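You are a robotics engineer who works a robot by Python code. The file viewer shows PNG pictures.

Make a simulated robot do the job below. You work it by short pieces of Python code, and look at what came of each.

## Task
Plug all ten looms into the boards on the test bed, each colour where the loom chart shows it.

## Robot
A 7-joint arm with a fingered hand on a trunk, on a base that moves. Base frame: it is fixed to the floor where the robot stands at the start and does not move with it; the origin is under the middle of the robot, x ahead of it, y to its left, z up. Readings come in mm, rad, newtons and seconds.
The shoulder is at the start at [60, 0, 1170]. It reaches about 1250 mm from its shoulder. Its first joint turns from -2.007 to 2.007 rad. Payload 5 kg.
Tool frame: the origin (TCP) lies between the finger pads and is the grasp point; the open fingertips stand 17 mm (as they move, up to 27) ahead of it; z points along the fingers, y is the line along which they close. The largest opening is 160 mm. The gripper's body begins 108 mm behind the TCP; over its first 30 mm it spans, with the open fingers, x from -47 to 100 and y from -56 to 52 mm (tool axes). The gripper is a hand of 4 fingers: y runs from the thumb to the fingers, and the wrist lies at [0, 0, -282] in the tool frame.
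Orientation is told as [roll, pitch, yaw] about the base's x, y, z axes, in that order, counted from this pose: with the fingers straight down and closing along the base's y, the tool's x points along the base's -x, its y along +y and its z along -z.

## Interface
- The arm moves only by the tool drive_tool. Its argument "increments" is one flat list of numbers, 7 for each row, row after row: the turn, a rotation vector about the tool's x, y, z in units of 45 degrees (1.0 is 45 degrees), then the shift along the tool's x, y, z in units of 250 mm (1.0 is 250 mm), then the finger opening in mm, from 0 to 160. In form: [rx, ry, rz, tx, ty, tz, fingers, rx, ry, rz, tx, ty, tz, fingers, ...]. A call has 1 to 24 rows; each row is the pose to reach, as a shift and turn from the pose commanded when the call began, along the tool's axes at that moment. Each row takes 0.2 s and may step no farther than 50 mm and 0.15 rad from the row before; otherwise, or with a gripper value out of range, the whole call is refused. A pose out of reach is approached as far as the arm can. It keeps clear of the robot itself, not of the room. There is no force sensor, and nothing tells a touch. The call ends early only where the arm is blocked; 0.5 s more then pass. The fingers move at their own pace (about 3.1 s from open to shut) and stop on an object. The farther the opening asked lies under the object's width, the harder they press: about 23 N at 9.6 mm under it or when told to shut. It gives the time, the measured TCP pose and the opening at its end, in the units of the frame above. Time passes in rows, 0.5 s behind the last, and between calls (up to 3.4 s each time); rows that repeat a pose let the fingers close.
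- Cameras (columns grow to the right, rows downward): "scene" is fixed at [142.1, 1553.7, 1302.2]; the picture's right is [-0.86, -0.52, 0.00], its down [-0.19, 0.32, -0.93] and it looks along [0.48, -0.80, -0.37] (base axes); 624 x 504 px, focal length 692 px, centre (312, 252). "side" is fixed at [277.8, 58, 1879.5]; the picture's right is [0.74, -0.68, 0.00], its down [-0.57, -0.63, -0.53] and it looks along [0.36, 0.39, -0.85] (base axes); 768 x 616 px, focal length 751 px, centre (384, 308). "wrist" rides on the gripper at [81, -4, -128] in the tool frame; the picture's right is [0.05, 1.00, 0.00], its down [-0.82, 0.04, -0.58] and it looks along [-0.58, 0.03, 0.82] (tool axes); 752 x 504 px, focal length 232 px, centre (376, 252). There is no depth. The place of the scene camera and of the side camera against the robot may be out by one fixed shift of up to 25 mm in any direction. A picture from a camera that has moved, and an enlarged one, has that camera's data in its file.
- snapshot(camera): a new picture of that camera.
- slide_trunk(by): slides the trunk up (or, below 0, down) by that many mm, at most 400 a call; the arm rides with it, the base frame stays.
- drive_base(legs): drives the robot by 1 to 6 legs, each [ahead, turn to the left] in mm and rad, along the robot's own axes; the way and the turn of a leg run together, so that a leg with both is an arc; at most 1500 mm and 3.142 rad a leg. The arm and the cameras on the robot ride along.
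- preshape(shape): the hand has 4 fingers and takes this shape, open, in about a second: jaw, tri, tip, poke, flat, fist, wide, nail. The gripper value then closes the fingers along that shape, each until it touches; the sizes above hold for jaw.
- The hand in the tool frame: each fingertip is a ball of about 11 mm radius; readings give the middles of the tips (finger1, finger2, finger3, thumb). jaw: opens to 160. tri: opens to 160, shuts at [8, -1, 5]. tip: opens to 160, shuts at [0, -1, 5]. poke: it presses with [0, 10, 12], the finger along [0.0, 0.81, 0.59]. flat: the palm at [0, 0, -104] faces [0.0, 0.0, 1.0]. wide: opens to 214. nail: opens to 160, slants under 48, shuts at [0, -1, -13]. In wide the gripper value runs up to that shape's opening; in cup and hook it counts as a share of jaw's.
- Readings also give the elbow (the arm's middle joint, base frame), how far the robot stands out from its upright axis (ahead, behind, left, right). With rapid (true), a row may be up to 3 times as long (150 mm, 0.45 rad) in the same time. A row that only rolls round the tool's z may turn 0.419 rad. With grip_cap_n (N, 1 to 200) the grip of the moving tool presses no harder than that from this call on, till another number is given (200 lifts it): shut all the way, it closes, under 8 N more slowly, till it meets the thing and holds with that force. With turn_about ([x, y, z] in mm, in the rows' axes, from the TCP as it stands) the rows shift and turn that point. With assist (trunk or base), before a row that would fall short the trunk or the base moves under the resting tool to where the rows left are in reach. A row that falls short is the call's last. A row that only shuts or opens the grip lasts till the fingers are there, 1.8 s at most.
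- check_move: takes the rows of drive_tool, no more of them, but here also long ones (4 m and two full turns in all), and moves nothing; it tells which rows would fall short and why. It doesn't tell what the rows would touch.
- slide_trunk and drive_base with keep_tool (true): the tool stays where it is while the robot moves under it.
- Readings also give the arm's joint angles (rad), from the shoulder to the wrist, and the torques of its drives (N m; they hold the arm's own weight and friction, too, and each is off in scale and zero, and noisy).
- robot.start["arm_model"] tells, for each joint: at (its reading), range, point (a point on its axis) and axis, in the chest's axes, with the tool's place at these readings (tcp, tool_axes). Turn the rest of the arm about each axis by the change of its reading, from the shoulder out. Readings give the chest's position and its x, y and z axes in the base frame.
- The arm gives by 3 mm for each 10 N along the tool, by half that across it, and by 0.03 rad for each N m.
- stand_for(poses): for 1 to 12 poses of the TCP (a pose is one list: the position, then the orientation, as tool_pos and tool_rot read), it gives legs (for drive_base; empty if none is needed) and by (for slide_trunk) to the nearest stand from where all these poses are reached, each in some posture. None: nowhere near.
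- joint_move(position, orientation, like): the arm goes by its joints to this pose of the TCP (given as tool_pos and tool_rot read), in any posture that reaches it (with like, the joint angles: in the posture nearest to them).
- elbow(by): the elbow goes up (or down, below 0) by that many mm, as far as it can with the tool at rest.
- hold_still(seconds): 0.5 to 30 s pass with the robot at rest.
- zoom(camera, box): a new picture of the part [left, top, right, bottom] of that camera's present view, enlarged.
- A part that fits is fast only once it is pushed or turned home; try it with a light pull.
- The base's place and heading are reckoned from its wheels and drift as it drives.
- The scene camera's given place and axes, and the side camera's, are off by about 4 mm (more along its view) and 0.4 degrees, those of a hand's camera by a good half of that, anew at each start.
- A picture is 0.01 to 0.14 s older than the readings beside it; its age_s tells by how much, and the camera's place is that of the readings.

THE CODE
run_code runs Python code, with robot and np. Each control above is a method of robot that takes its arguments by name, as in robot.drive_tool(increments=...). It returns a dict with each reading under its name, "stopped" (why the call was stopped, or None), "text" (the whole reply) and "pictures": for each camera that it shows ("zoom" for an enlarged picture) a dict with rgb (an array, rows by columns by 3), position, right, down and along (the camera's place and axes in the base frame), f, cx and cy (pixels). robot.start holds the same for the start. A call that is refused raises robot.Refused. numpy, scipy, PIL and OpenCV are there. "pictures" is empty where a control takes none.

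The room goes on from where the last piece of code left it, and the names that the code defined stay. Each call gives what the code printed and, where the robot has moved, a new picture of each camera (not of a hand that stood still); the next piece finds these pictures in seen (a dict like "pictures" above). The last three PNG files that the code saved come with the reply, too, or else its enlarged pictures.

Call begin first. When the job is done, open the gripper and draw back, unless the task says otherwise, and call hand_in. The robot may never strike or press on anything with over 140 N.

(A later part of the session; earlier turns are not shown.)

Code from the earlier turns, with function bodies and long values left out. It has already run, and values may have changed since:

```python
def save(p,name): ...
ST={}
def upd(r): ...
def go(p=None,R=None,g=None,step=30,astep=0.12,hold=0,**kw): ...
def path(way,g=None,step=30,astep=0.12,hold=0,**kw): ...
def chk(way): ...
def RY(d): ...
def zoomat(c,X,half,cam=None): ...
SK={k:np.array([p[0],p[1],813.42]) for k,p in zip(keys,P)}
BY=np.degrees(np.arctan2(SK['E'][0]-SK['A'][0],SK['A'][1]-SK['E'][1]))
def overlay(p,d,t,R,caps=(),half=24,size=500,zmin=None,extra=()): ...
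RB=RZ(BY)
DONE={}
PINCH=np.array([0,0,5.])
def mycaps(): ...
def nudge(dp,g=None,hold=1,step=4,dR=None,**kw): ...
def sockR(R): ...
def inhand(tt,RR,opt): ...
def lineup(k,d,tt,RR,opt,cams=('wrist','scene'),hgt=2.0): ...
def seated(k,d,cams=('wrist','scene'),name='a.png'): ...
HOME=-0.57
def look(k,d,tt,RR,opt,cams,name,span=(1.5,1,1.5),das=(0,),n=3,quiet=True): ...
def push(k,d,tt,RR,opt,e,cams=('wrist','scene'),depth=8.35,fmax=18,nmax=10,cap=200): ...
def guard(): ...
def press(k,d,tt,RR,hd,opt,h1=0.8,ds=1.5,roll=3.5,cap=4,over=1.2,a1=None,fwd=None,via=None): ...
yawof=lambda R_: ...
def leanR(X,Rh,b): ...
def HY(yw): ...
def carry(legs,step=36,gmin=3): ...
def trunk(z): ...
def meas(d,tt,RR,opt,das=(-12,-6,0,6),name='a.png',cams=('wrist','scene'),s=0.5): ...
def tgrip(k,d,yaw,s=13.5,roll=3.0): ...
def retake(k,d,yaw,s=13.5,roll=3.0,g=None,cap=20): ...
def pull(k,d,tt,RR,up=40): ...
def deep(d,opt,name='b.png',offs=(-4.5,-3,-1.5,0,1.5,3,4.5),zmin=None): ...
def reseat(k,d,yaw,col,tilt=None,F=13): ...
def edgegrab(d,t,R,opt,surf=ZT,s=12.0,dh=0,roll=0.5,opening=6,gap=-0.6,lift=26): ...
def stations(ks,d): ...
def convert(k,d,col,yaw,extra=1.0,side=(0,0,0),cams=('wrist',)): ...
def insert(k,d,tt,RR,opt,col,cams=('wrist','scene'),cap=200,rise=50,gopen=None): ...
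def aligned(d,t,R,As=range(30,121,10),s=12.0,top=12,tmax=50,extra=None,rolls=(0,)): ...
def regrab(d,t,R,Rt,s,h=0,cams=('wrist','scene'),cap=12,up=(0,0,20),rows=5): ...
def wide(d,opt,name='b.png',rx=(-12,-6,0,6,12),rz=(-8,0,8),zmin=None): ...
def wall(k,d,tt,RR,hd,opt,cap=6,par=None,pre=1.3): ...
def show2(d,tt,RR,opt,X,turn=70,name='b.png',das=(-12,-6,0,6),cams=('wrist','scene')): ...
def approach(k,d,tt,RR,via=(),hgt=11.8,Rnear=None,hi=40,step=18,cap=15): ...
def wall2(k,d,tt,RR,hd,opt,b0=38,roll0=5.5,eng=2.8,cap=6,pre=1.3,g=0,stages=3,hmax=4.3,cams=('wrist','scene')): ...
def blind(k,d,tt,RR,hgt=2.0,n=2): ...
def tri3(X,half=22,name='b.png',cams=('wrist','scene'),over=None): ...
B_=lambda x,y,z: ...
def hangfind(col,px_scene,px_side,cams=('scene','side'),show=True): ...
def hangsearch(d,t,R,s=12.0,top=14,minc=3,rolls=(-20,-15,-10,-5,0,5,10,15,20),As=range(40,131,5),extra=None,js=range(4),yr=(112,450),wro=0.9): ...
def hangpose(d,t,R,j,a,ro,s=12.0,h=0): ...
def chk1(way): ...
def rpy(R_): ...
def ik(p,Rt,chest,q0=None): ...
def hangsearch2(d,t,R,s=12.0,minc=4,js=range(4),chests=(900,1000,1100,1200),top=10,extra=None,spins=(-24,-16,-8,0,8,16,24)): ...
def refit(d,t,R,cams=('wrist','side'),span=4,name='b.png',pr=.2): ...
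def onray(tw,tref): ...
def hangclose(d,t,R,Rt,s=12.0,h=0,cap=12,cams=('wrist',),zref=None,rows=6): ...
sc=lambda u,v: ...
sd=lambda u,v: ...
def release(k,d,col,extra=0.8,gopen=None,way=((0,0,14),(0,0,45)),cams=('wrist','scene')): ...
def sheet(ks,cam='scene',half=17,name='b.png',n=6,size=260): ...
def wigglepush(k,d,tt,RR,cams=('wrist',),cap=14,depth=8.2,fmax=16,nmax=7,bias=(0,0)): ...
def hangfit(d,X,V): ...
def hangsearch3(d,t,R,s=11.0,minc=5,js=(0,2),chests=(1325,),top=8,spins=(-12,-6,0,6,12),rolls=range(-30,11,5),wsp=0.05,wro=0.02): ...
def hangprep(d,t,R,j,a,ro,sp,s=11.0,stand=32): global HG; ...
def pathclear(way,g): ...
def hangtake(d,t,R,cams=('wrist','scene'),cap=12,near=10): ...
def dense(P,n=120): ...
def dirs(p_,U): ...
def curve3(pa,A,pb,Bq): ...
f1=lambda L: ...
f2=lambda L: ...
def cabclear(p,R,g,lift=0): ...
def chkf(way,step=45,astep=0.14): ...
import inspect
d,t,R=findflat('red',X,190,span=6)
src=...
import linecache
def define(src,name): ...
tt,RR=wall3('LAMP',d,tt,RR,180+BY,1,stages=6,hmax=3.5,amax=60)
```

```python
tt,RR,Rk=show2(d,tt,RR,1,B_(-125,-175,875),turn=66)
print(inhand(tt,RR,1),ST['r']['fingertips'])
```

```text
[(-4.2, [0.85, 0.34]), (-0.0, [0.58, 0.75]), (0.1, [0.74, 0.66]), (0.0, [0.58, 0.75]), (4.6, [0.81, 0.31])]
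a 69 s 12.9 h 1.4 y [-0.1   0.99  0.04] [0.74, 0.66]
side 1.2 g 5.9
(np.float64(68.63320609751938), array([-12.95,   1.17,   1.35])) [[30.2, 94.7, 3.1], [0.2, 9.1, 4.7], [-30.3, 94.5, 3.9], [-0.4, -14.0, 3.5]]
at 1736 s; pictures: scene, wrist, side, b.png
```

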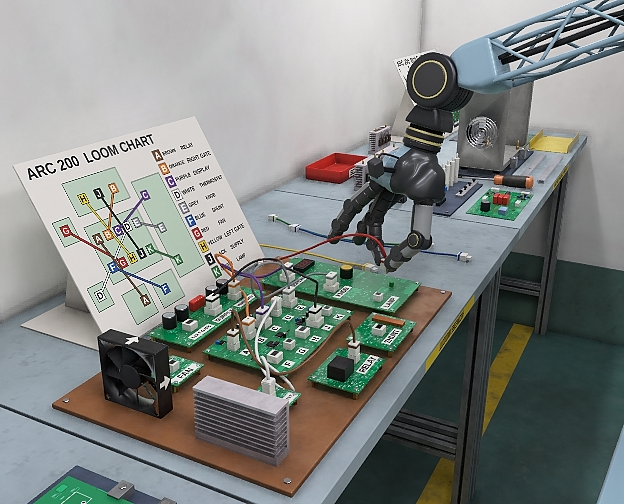

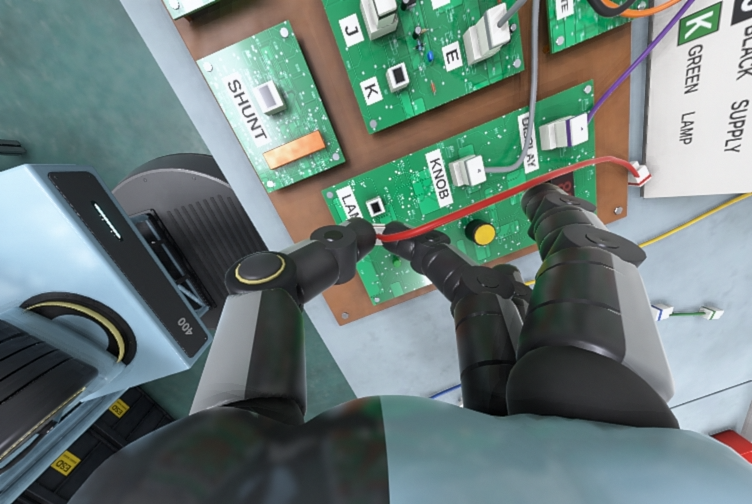

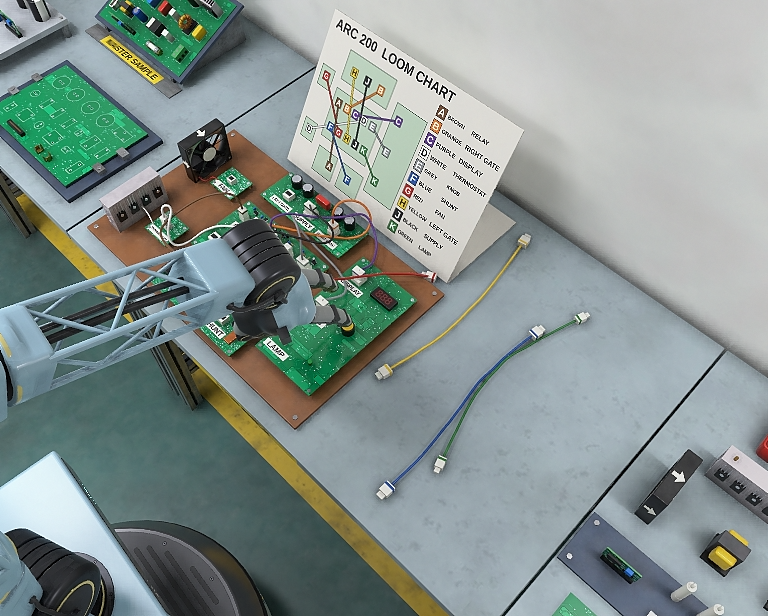

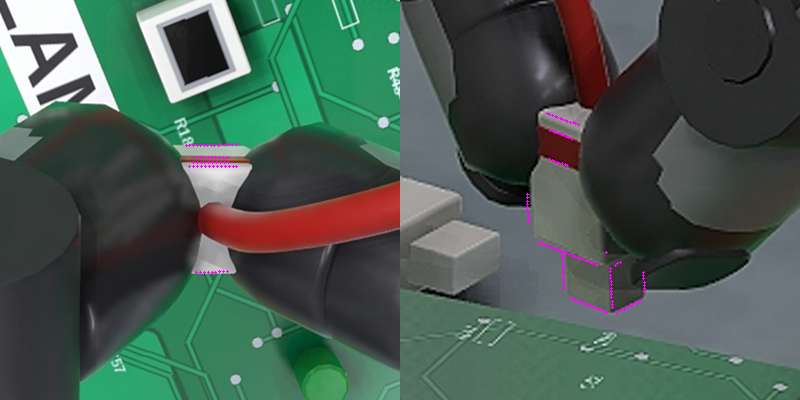

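```python
tt,RR=wide(d,1,rx=(-12,-6,0,6,12),rz=(-8,0,8)); print(inhand(tt,RR,1),RR)
```

```text
[(-4.2, [0.82, 0.34]), (-0.0, [0.58, 0.75]), (0.0, [0.58, 0.77]), (0.0, [0.58, 0.77]), (3.6, [0.81, 0.38])]
a 68 s 12.9 h 1.4 y [-0.11  0.99  0.02] [0.58, 0.77]
(np.float64(68.45378612768002), array([-12.89,   1.2 ,   1.43])) [[-0.37 -0.02 -0.93]
 [-0.11  0.99  0.02]
 [ 0.92  0.11 -0.37]]
at 1736 s; pictures: b.png
```

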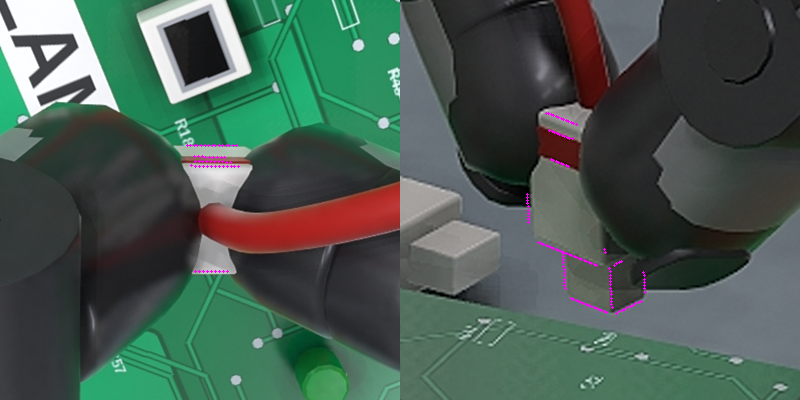

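```python
approach('LAMP',d,tt,RR,Rnear=Rk,hgt=12,hi=22,step=12,cap=13)
e=blind('LAMP',d,tt,RR,hgt=2.0)
V=[zoomat(c,SK['LAMP']+[0,0,8],30) for c in ('wrist','scene','side')]; t,R=ST['plug']
save(np.hstack([overlay(p,d,t,R,size=500,half=22,caps=mycaps(),zmin=813.5) for p in V]),'a.png')
```

```text
seat clear [(6.3, 'dispb', 'tnail'), (21.0, 'bed', 'tnail'), (28.4, 'shb', 'ttip'), (29.0, 'table', 'tnail')]
blind True [-0.09 -0.55  4.07] [0.2 0.2 0. ]
blind True [-0.06 -0.2   2.62] [0.2 0.2 0. ]
at 1740 s; pictures: scene, wrist, side, a.png
```

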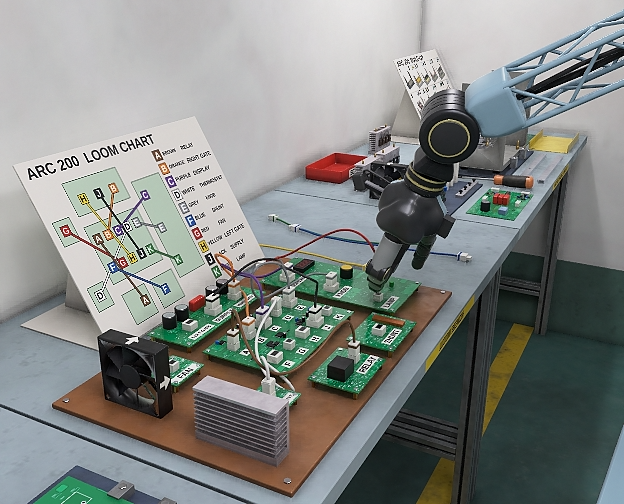

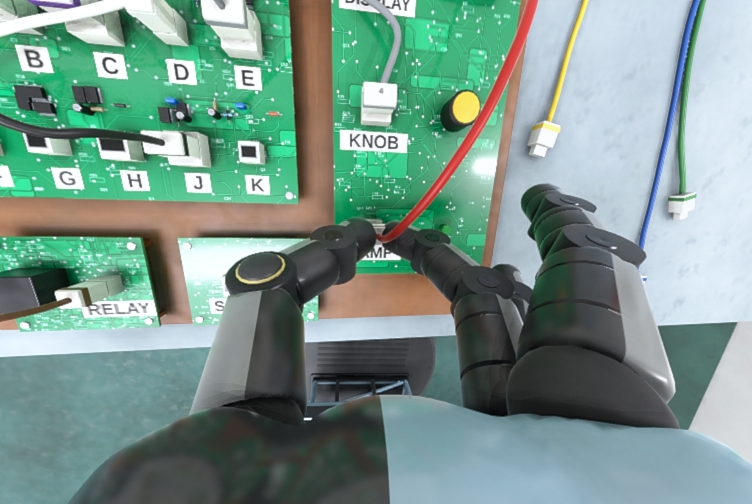

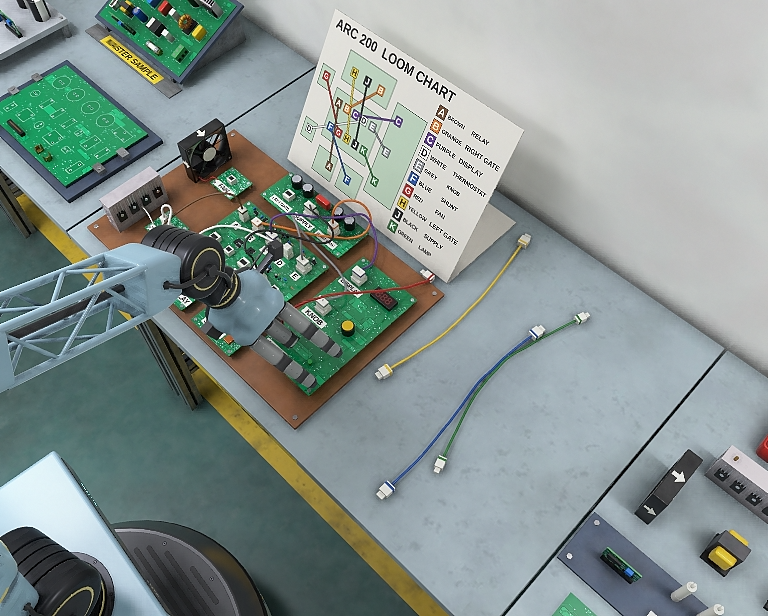

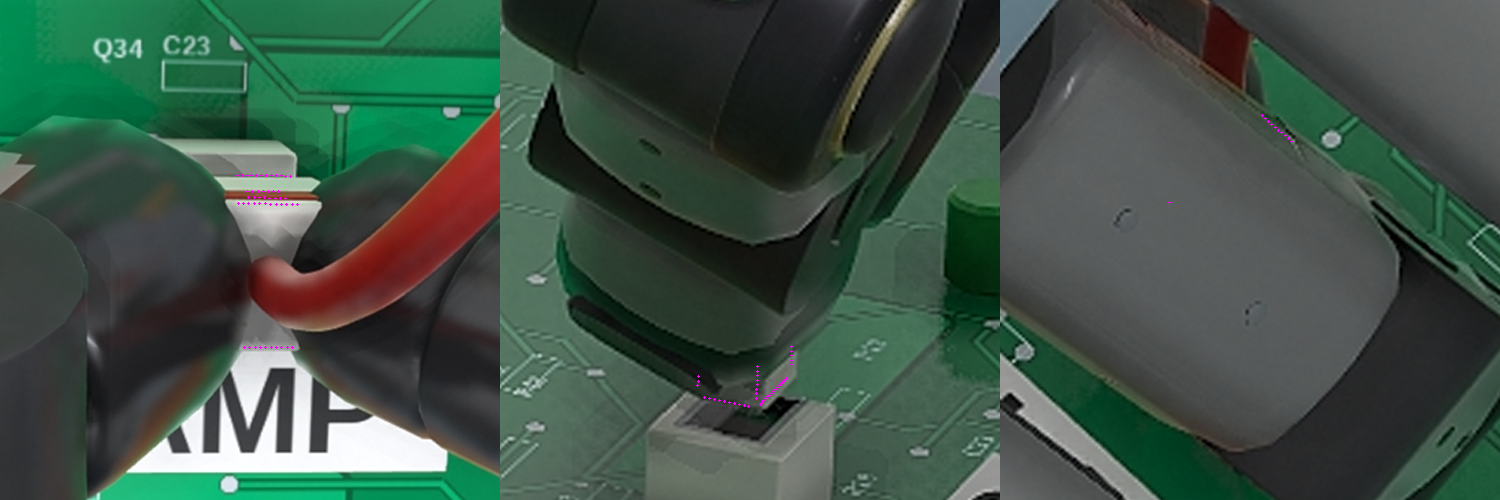

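```python
tt,RR,e=wigglepush('LAMP',d,tt,RR,cams=('wrist',),cap=13,depth=6.5,fmax=12,nmax=5,bias=(0.3,0))
sheet(['LAMP'],n=1,size=500,half=22)
```

```text
blind True [-0.06 -0.2   2.62] [0.2 0.2 0. ]
nose [ 0.39 -0.7  -1.31] turn [ 1.6 -0.6  0.3] [0.68] a 69 s 12.7 h 1.3 g 5.9 fix 1
   F [ 1. -0.  3.]
nose [ 0.44 -1.44 -2.74] turn [ 5.6 -1.3 -0.3] [0.58] a 70 s 12.1 h 1.2 g 6.5 fix 1
   F [ 1. -0.  5.]
nose [ 0.57 -0.43 -5.47] turn [ 6.8 -1.6 -0.7] [0.62] a 70 s 12.1 h 1.0 g 6.4 fix 1
   F [ 0. -1.  6.]
nose [ 0.63  0.08 -7.77] turn [ 8.5 -2.3 -1.1] [0.53] a 71 s 12.1 h 1.0 g 6.5 fix 1
   F [ 2. -2.  6.]
at 1744 s; pictures: scene, wrist, side, a.png, b.png
```

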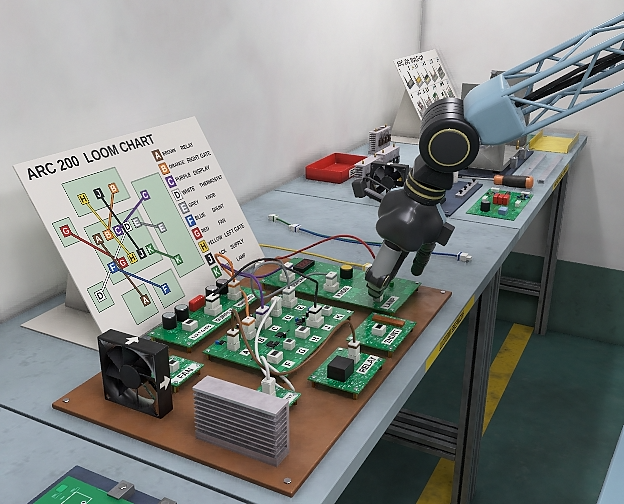

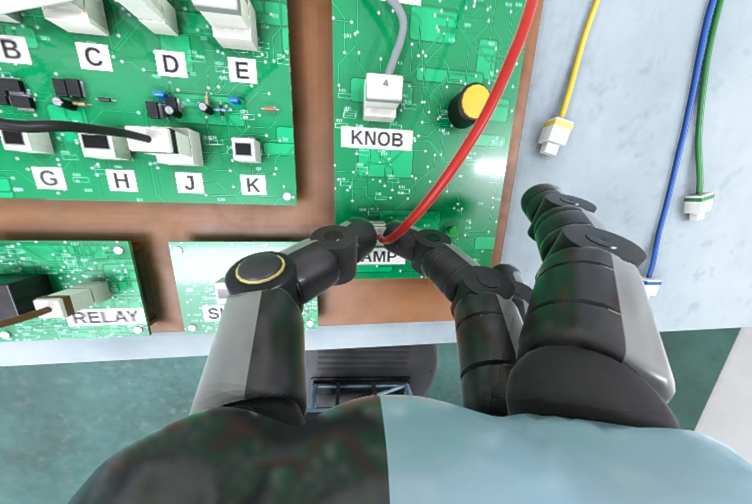

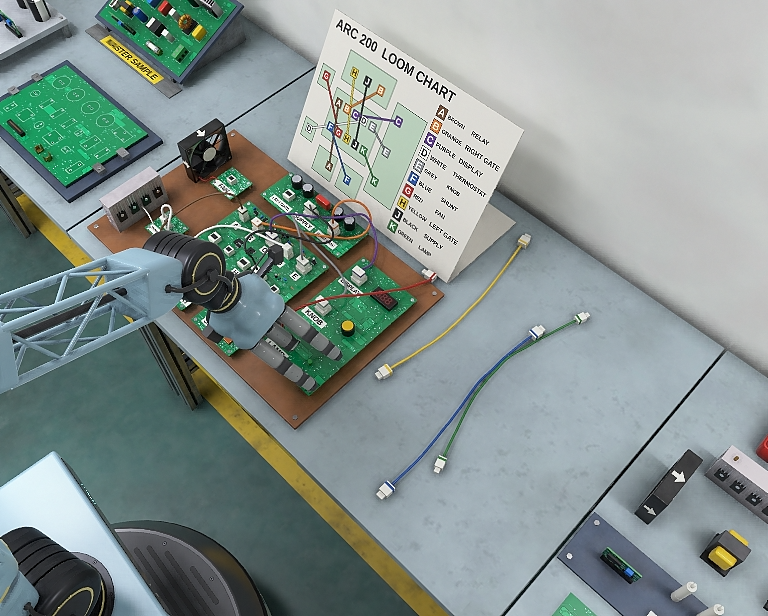

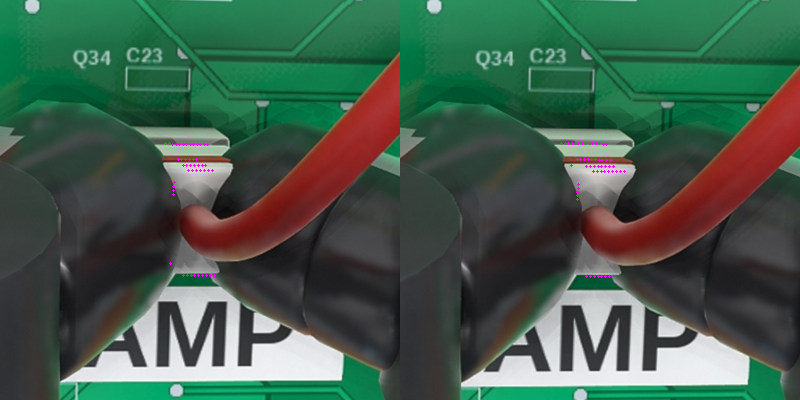

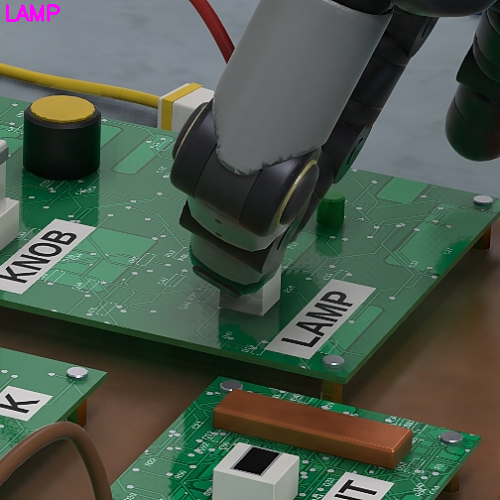

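```python
r=release('LAMP',d,'red',extra=1.0,gopen=d['W']+9,way=((0,0,14),(-4,0,34))); DONE.pop('LAMP')
go(ST['p'],HY(184),step=10,hold=1); ST['plug']=(SK['LAMP']+[0,0,HOME],sockR(ST['plug'][1])); r=seated('LAMP',d)
```

```text
press [ 2. -3.  9.] unload [ 2. -3.  2.]
LAMP shoulder [-0.48  0.32 -0.26] turn [ 0.7 -0.1  0.4] [0.7, 0.87]
LAMP shoulder [-0.17 -0.09 -0.36] turn [-0.2 -0.7  0.7] [0.74, 0.88]
at 1750 s; pictures: scene, wrist, side, a.png
```

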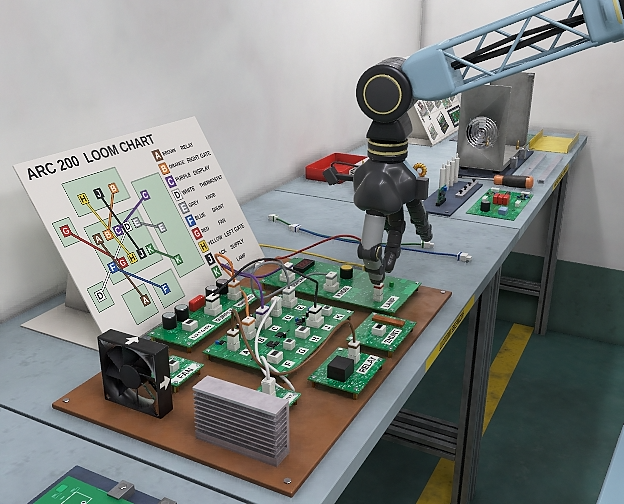

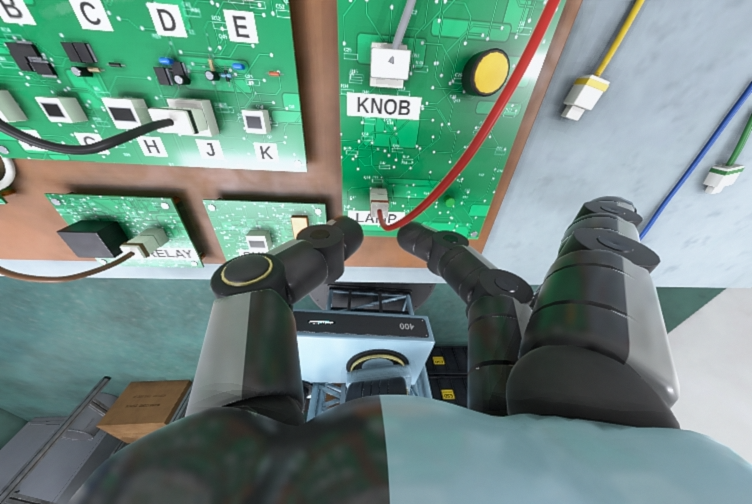

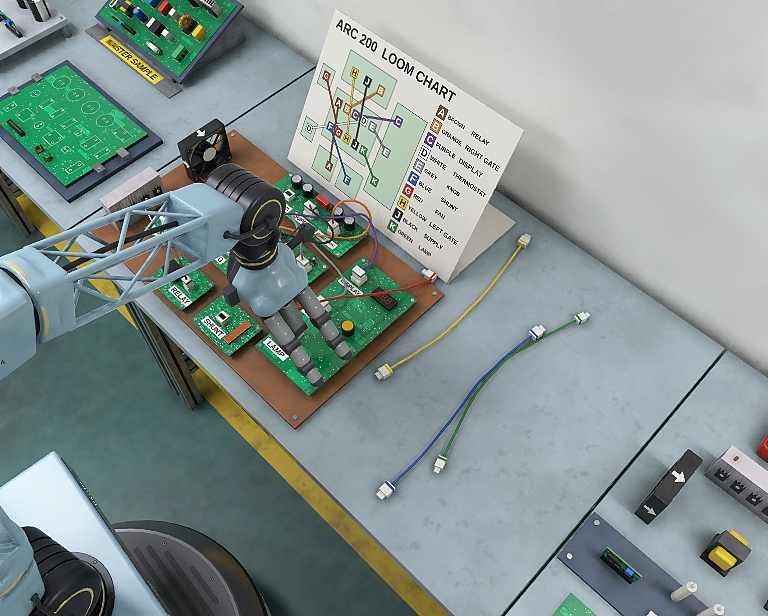

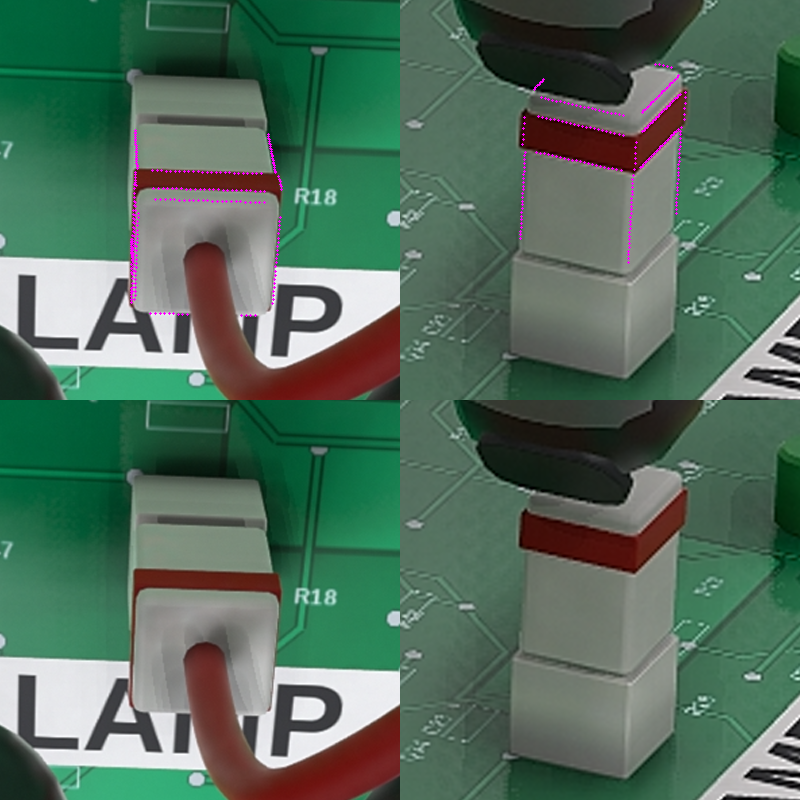

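```python
trunk(900)
p,Rt,t,Q=tgrip('LAMP',d,180); go(p+[0,0,30],Rt,g=d['W']+9,step=10)
tt,RR=retake('LAMP',d,180,s=12.5,cap=15)
tt,RR=pull('LAMP',d,tt,RR); print(inhand(tt,RR,1),ST['r']['fingertips'])
```

```text
trunk None 897.7 [-0.33  0.13 -0.16  2.09 -0.03  0.93  1.67]
offset [-0.1   0.28 -0.35]
closed 10.5
pull F 2 g 9.8
bed [-117.93 -164.71  855.28] n [-0. -0. -1.] [0.93, 0.41] a=90.1 pinch [-10.4   -0.2    0.72] y [-0.05  1.    0.01] g 9.8
(np.float64(90.08365932098103), array([-10.4 ,  -0.2 ,   0.72])) [[30.3, 93.7, 4.2], [0.0, 15.2, 4.9], [-29.8, 105.9, -0.3], [0.2, -15.8, 4.6]]
at 1762 s; pictures: scene, wrist, side, b.png
```

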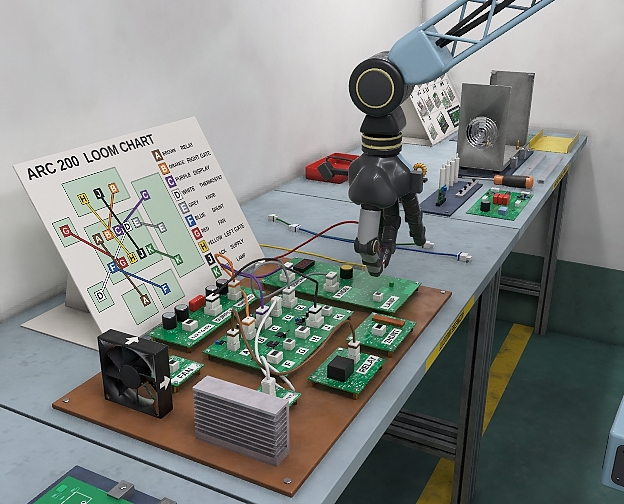

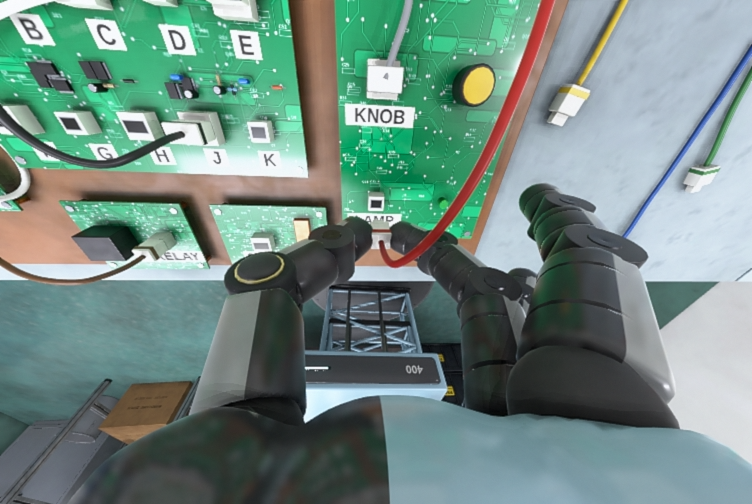

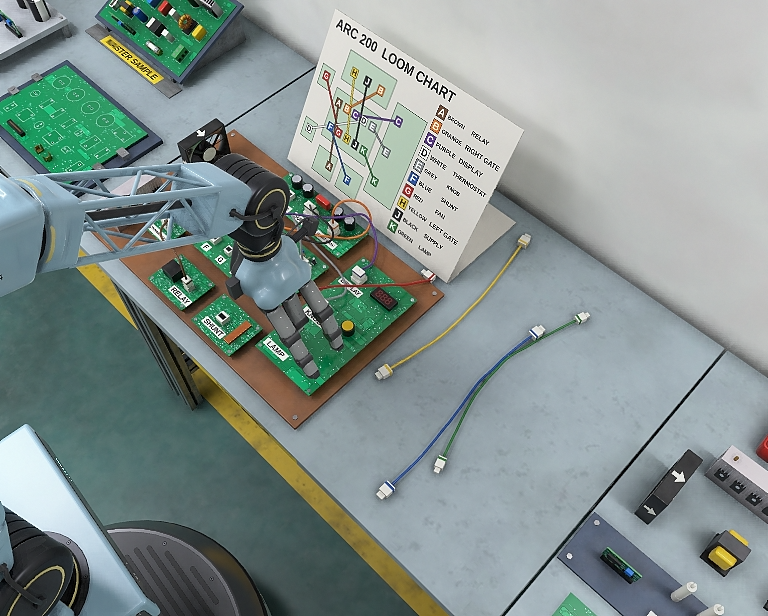

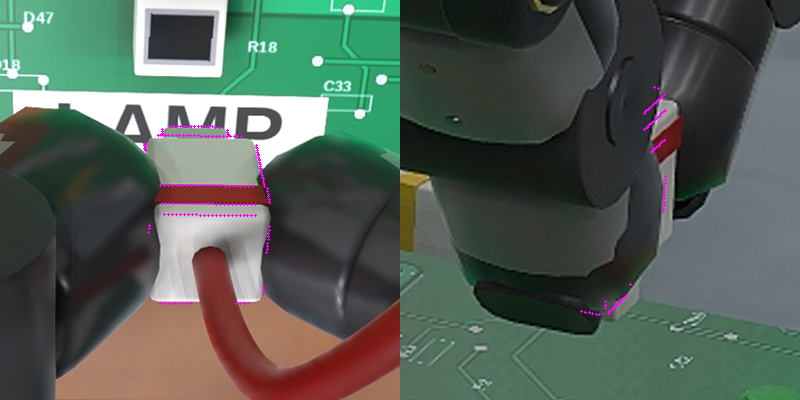

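```python
nudge([0,0,0],g=6.3,hold=2); print(ST['r']['grip_width'])
tt,RR=meas(d,PINCH+RR@[12.5,0,0],RR,1,das=(-4,0,4),s=0.5)
carry([[(B_(-95,-180,915),184),(B_(-60,-205,975),184),(B_(-10,-240,1060),184),(B_(0,-245,1135),184)]],step=28)
upd(robot.hold_still(seconds=1.0))
carry([[(B_(-110,-190,1135),260)],[(B_(-205,-85,1135),364)]],step=25)
upd(robot.hold_still(seconds=2.0)); print(ST['q'])
```

```text
9.9
bed [-117.69 -165.39  854.02] n [ 0.    0.01 -1.  ] [0.83, 0.5] a=90.3 pinch [-11.74  -0.63   0.  ] y [-0.06  1.    0.02] g 9.9
g 9.9 g 9.9 g 9.9 [-0.37 -0.15 -0.04  1.77  0.04  1.5  -1.32]
at 1774 s; pictures: scene, wrist, side, a.png
```

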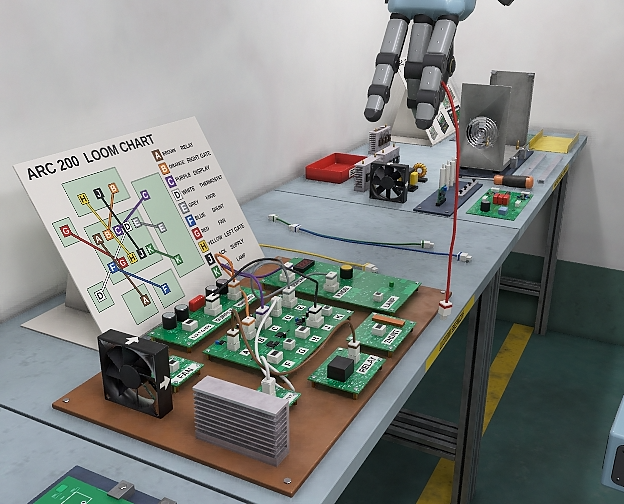

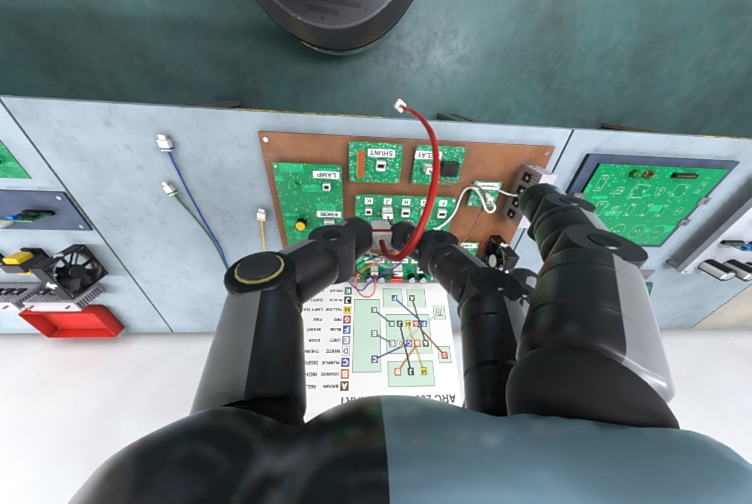

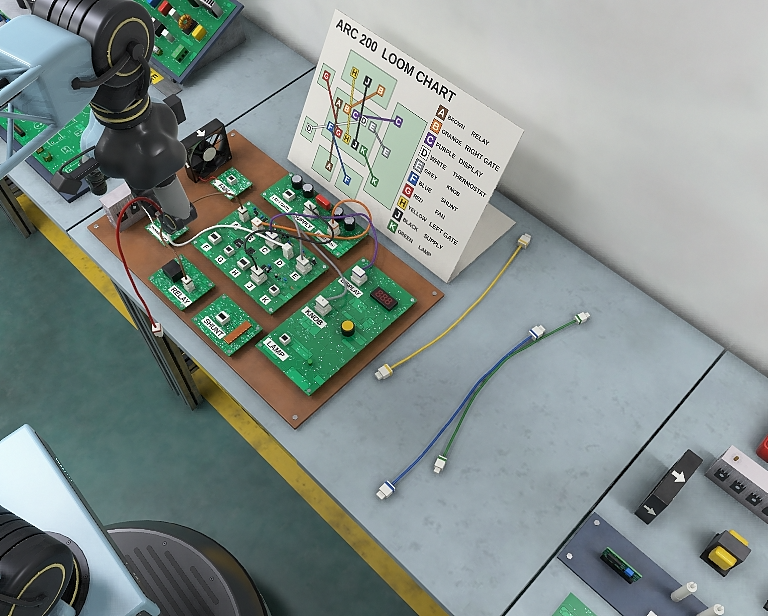

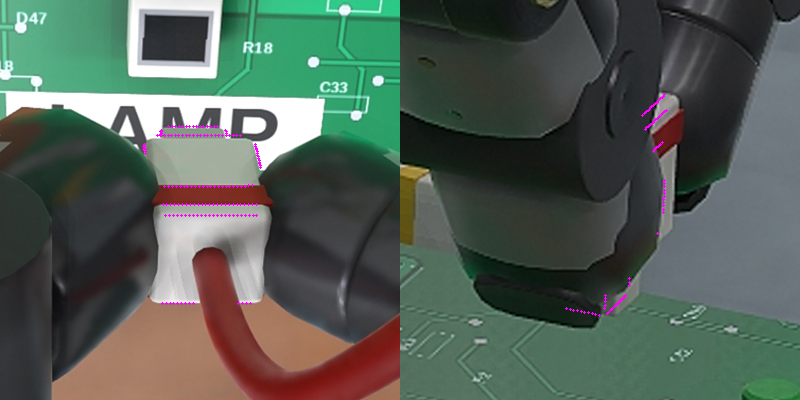

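```python
Rl=RB@RY(8)@RB.T@HY(364); y=-22
way=[(B_(-240,y,1120),Rl),(B_(-245,y,1090),Rl),(B_(-245,y,990),Rl)]
print(chk(way)); path(way,step=18,hold=2); print(ST['q'],ST['r']['grip_width'])
```

```text
every row is in reach
fingertips at the last pose, as now bent (base frame): [[403.0, 859.0, 994.0], [437.0, 782.0, 985.0], [462.0, 875.0, 990.0], [440.0, 751.0, 985.0]]
[-0.41 -0.07  0.04  2.02  0.1   1.31 -1.23] 9.9
at 1779 s; pictures: scene, wrist, side
```

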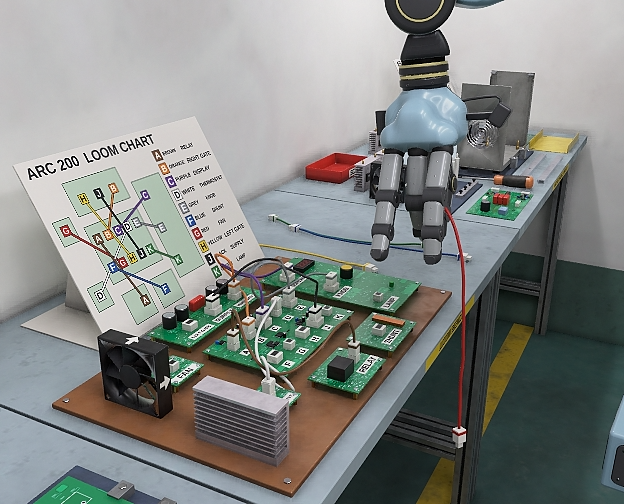

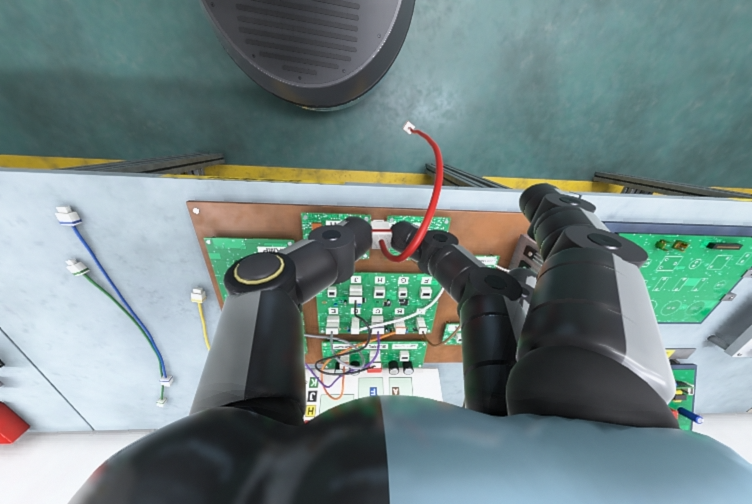

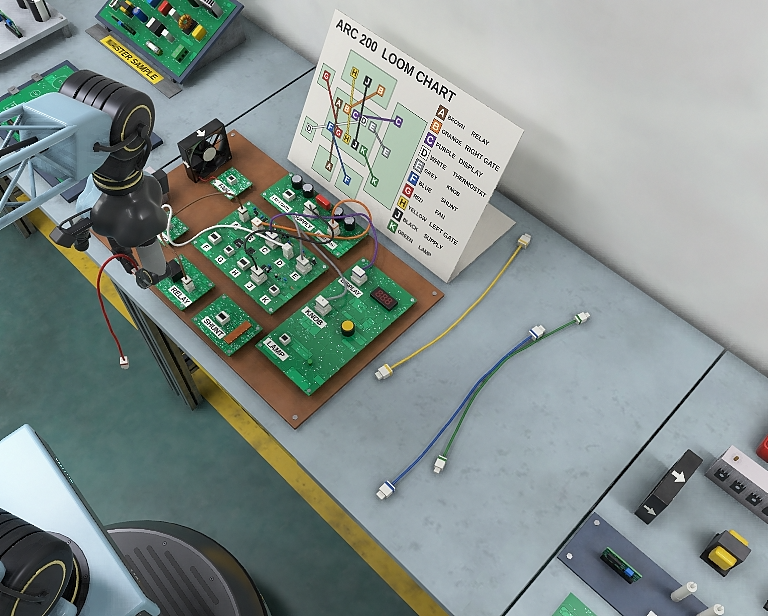

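```python
way=[(B_(-235,-45,975),Rl),(B_(-190,-45,945),HY(364)),(B_(-120,-25,915),HY(364))]
print(chk(way)); path(way,step=16,hold=1)
approach('G',d,tt,RR,via=[(B_(-85,25,900),None)],hgt=12,hi=30,step=12)
print(ST['q'])
tt,RR,e,rv=look('G',d,tt,RR,1,('wrist','side'),'a.png',span=(2.5,1.5,2.5),das=(-4,0,4))
tri3(SK['G']+[0,0,12],half=30,cams=('scene','side'));
```

```text
every row is in reach
fingertips at the last pose, as now bent (base frame): [[528.0, 864.0, 914.0], [564.0, 787.0, 909.0], [587.0, 880.0, 918.0], [566.0, 756.0, 909.0]]
seat clear [(7.1, 'sH', 'ttip'), (7.3, 'mainb', 'tnail'), (9.3, 'mainb', 'fnail'), (10.0, 'mainb', 'ttip')]
[-0.45  0.32  0.02  1.87  0.06  0.92 -1.21]
nose [-0.59 -0.96  5.27] turn [-0.5 -1.4 -0.5] [0.85, 0.71] a 89 s 11.4 h 0.3 g 9.9 fix 3
at 1786 s; pictures: scene, wrist, side, a.png, b.png
```

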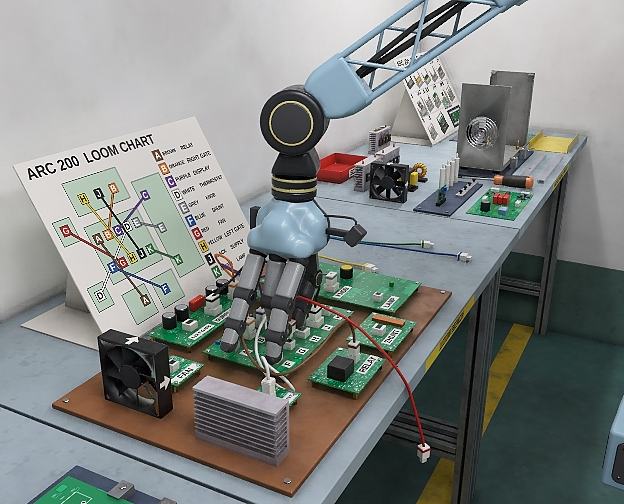

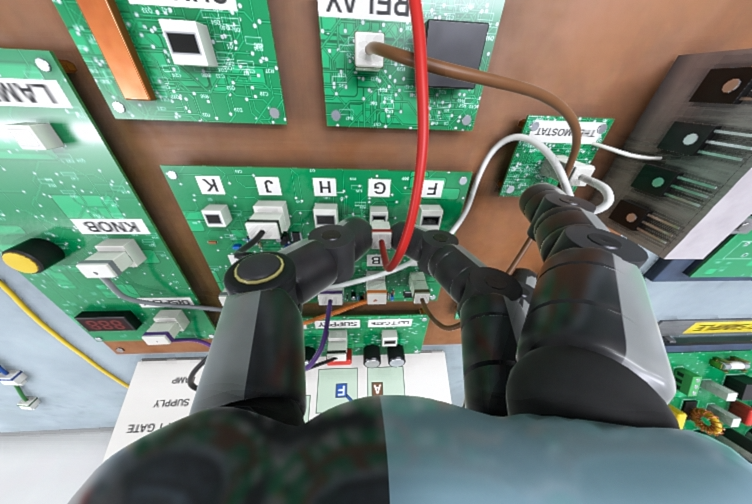

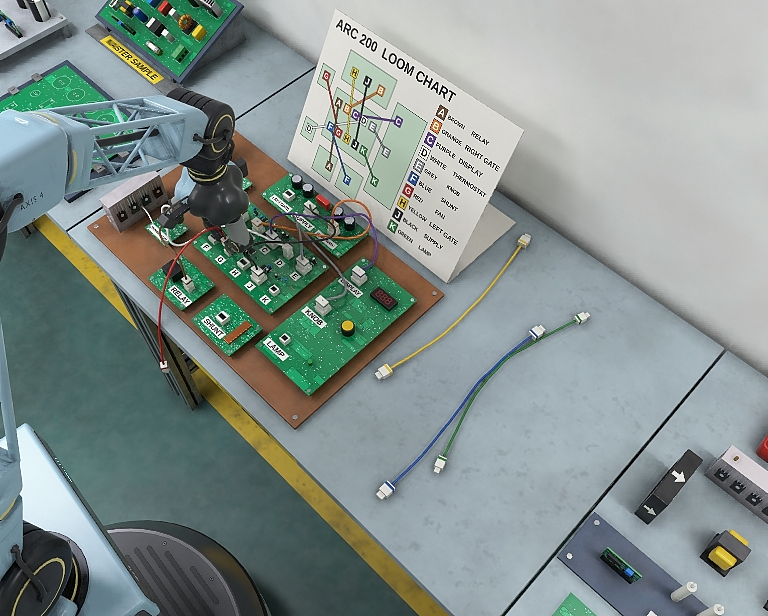

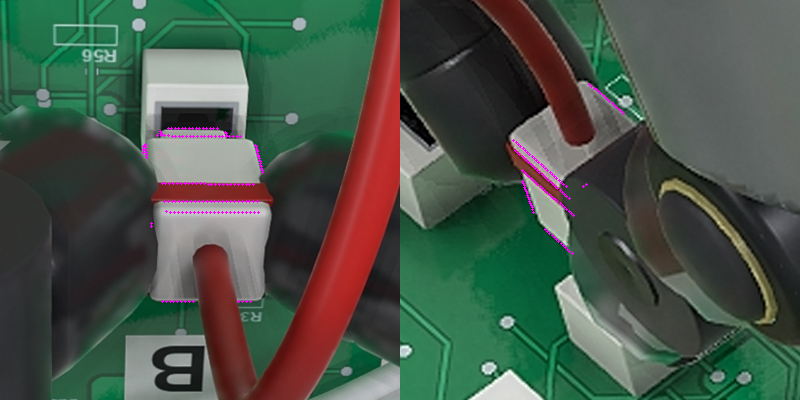

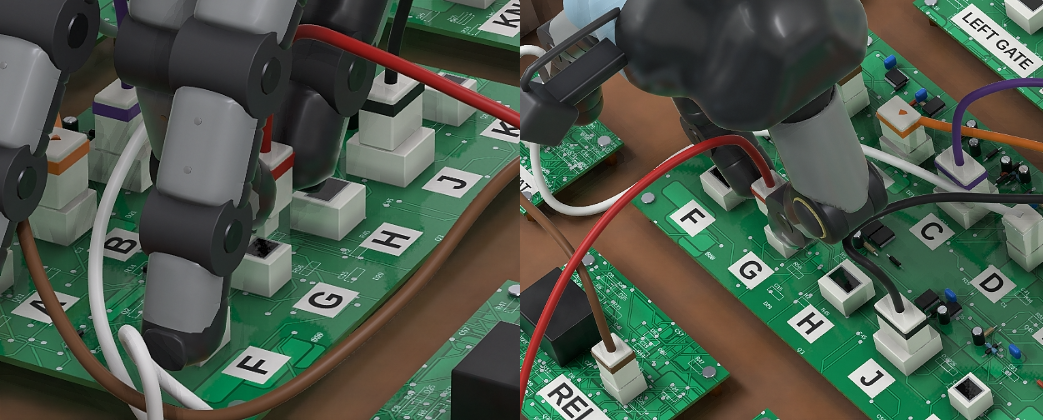

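```python
C3=('wrist','side','scene')
tt,RR,e=lineup('G',d,tt,RR,1,cams=('wrist','side'))
tt,RR,e,rv=look('G',d,tt,RR,1,C3,'a.png')
```

```text
nose [-0.57 -0.9   5.38] turn [-0.5 -1.4 -0.5] [0.87, 0.73] a 89 s 11.3 h 0.3 g 9.9 fix 3
nose [ 0.14 -0.3   1.56] turn [-0.1 -0.2  0. ] [0.84, 0.83] a 89 s 11.5 h 0.2 g 9.9 fix 3
nose [ 0.2  -0.25  1.54] turn [-0.1 -0.4  0.1] [0.83, 0.81, 0.84] a 89 s 11.6 h 0.2 g 9.9 fix 3
at 1787 s; pictures: scene, wrist, side, a.png
```

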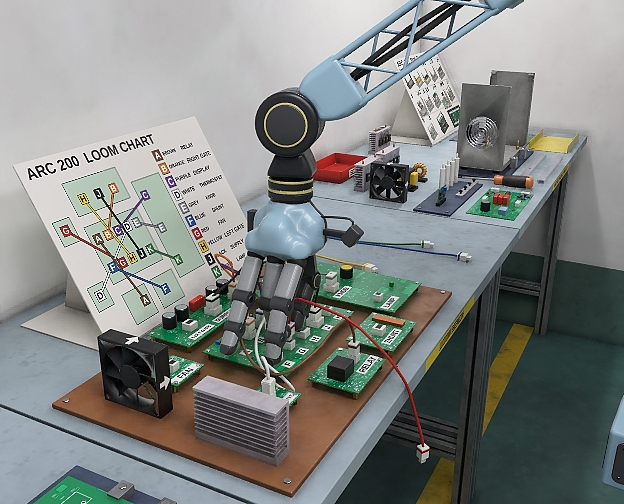

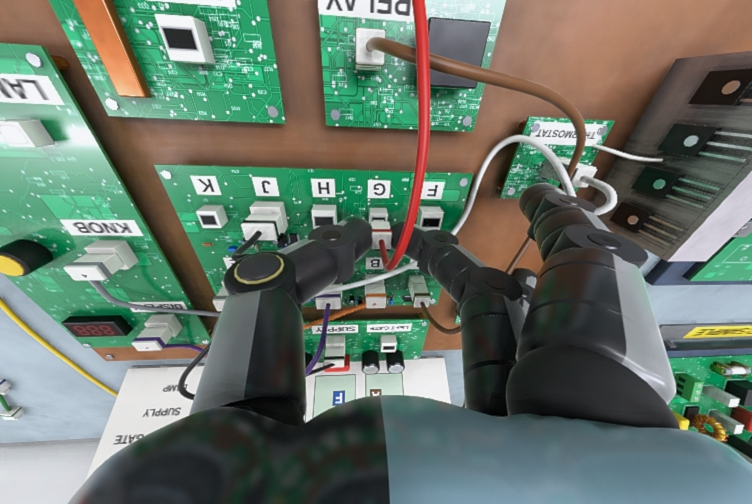

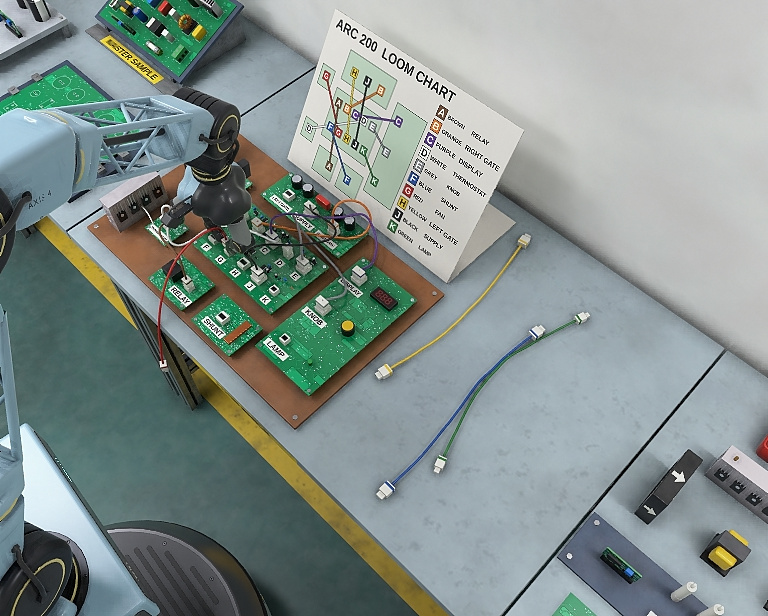

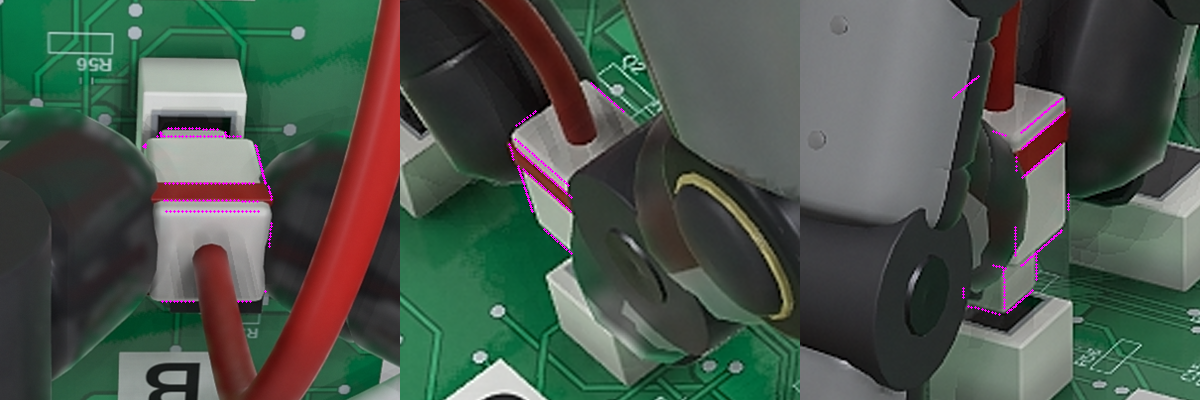

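```python
tt,RR,e=push('G',d,tt,RR,1,e,cams=C3,cap=18,fmax=15,depth=8.25)
```

```text
nose [-0.21  0.   -1.35] turn [-0.3 -0.1 -0.1] [0.87, 0.78, 0.91] a 89 s 11.5 h 0.2 g 9.9 fix 3
    F [-0.  0.  3.] cmd 3.0
nose [-0.24  0.05 -1.94] turn [-0.3  0.1  0.1] [0.88, 0.78, 0.92] a 89 s 11.2 h 0.2 g 9.9 fix 3
    F [-0. -0.  4.] cmd 5.2
nose [-0.25 -0.17 -3.27] turn [-2.   0.2 -0.7] [0.84, 0.74, 0.92] a 89 s 10.8 h 0.2 g 10.3 fix 3
    F [-0. -1.  9.] cmd 8.2
nose [-0.22 -0.12 -4.51] turn [-1.4  0.1 -0.1] [0.83, 0.85, 0.83] a 89 s 10.5 h 0.2 g 10.4 fix 3
    F [-0. -1. 10.] cmd 11.2
nose [-0.53  1.59 -7.71] turn [1.4 0.9 1. ] [0.79, 0.53, 0.75] a 90 s 9.9 h 0.5 g 10.3 fix 2
    F [-2. -1. 11.] cmd 14.2
nose [-0.31 -0.02 -8.54] turn [-0.1  0.8  0. ] [0.85, 0.83, 0.85] a 90 s 9.8 h 0.3 g 10.3 fix 2
    F [-2.  0. 14.] cmd 17.2
at 1792 s; pictures: scene, wrist, side, b.png
```

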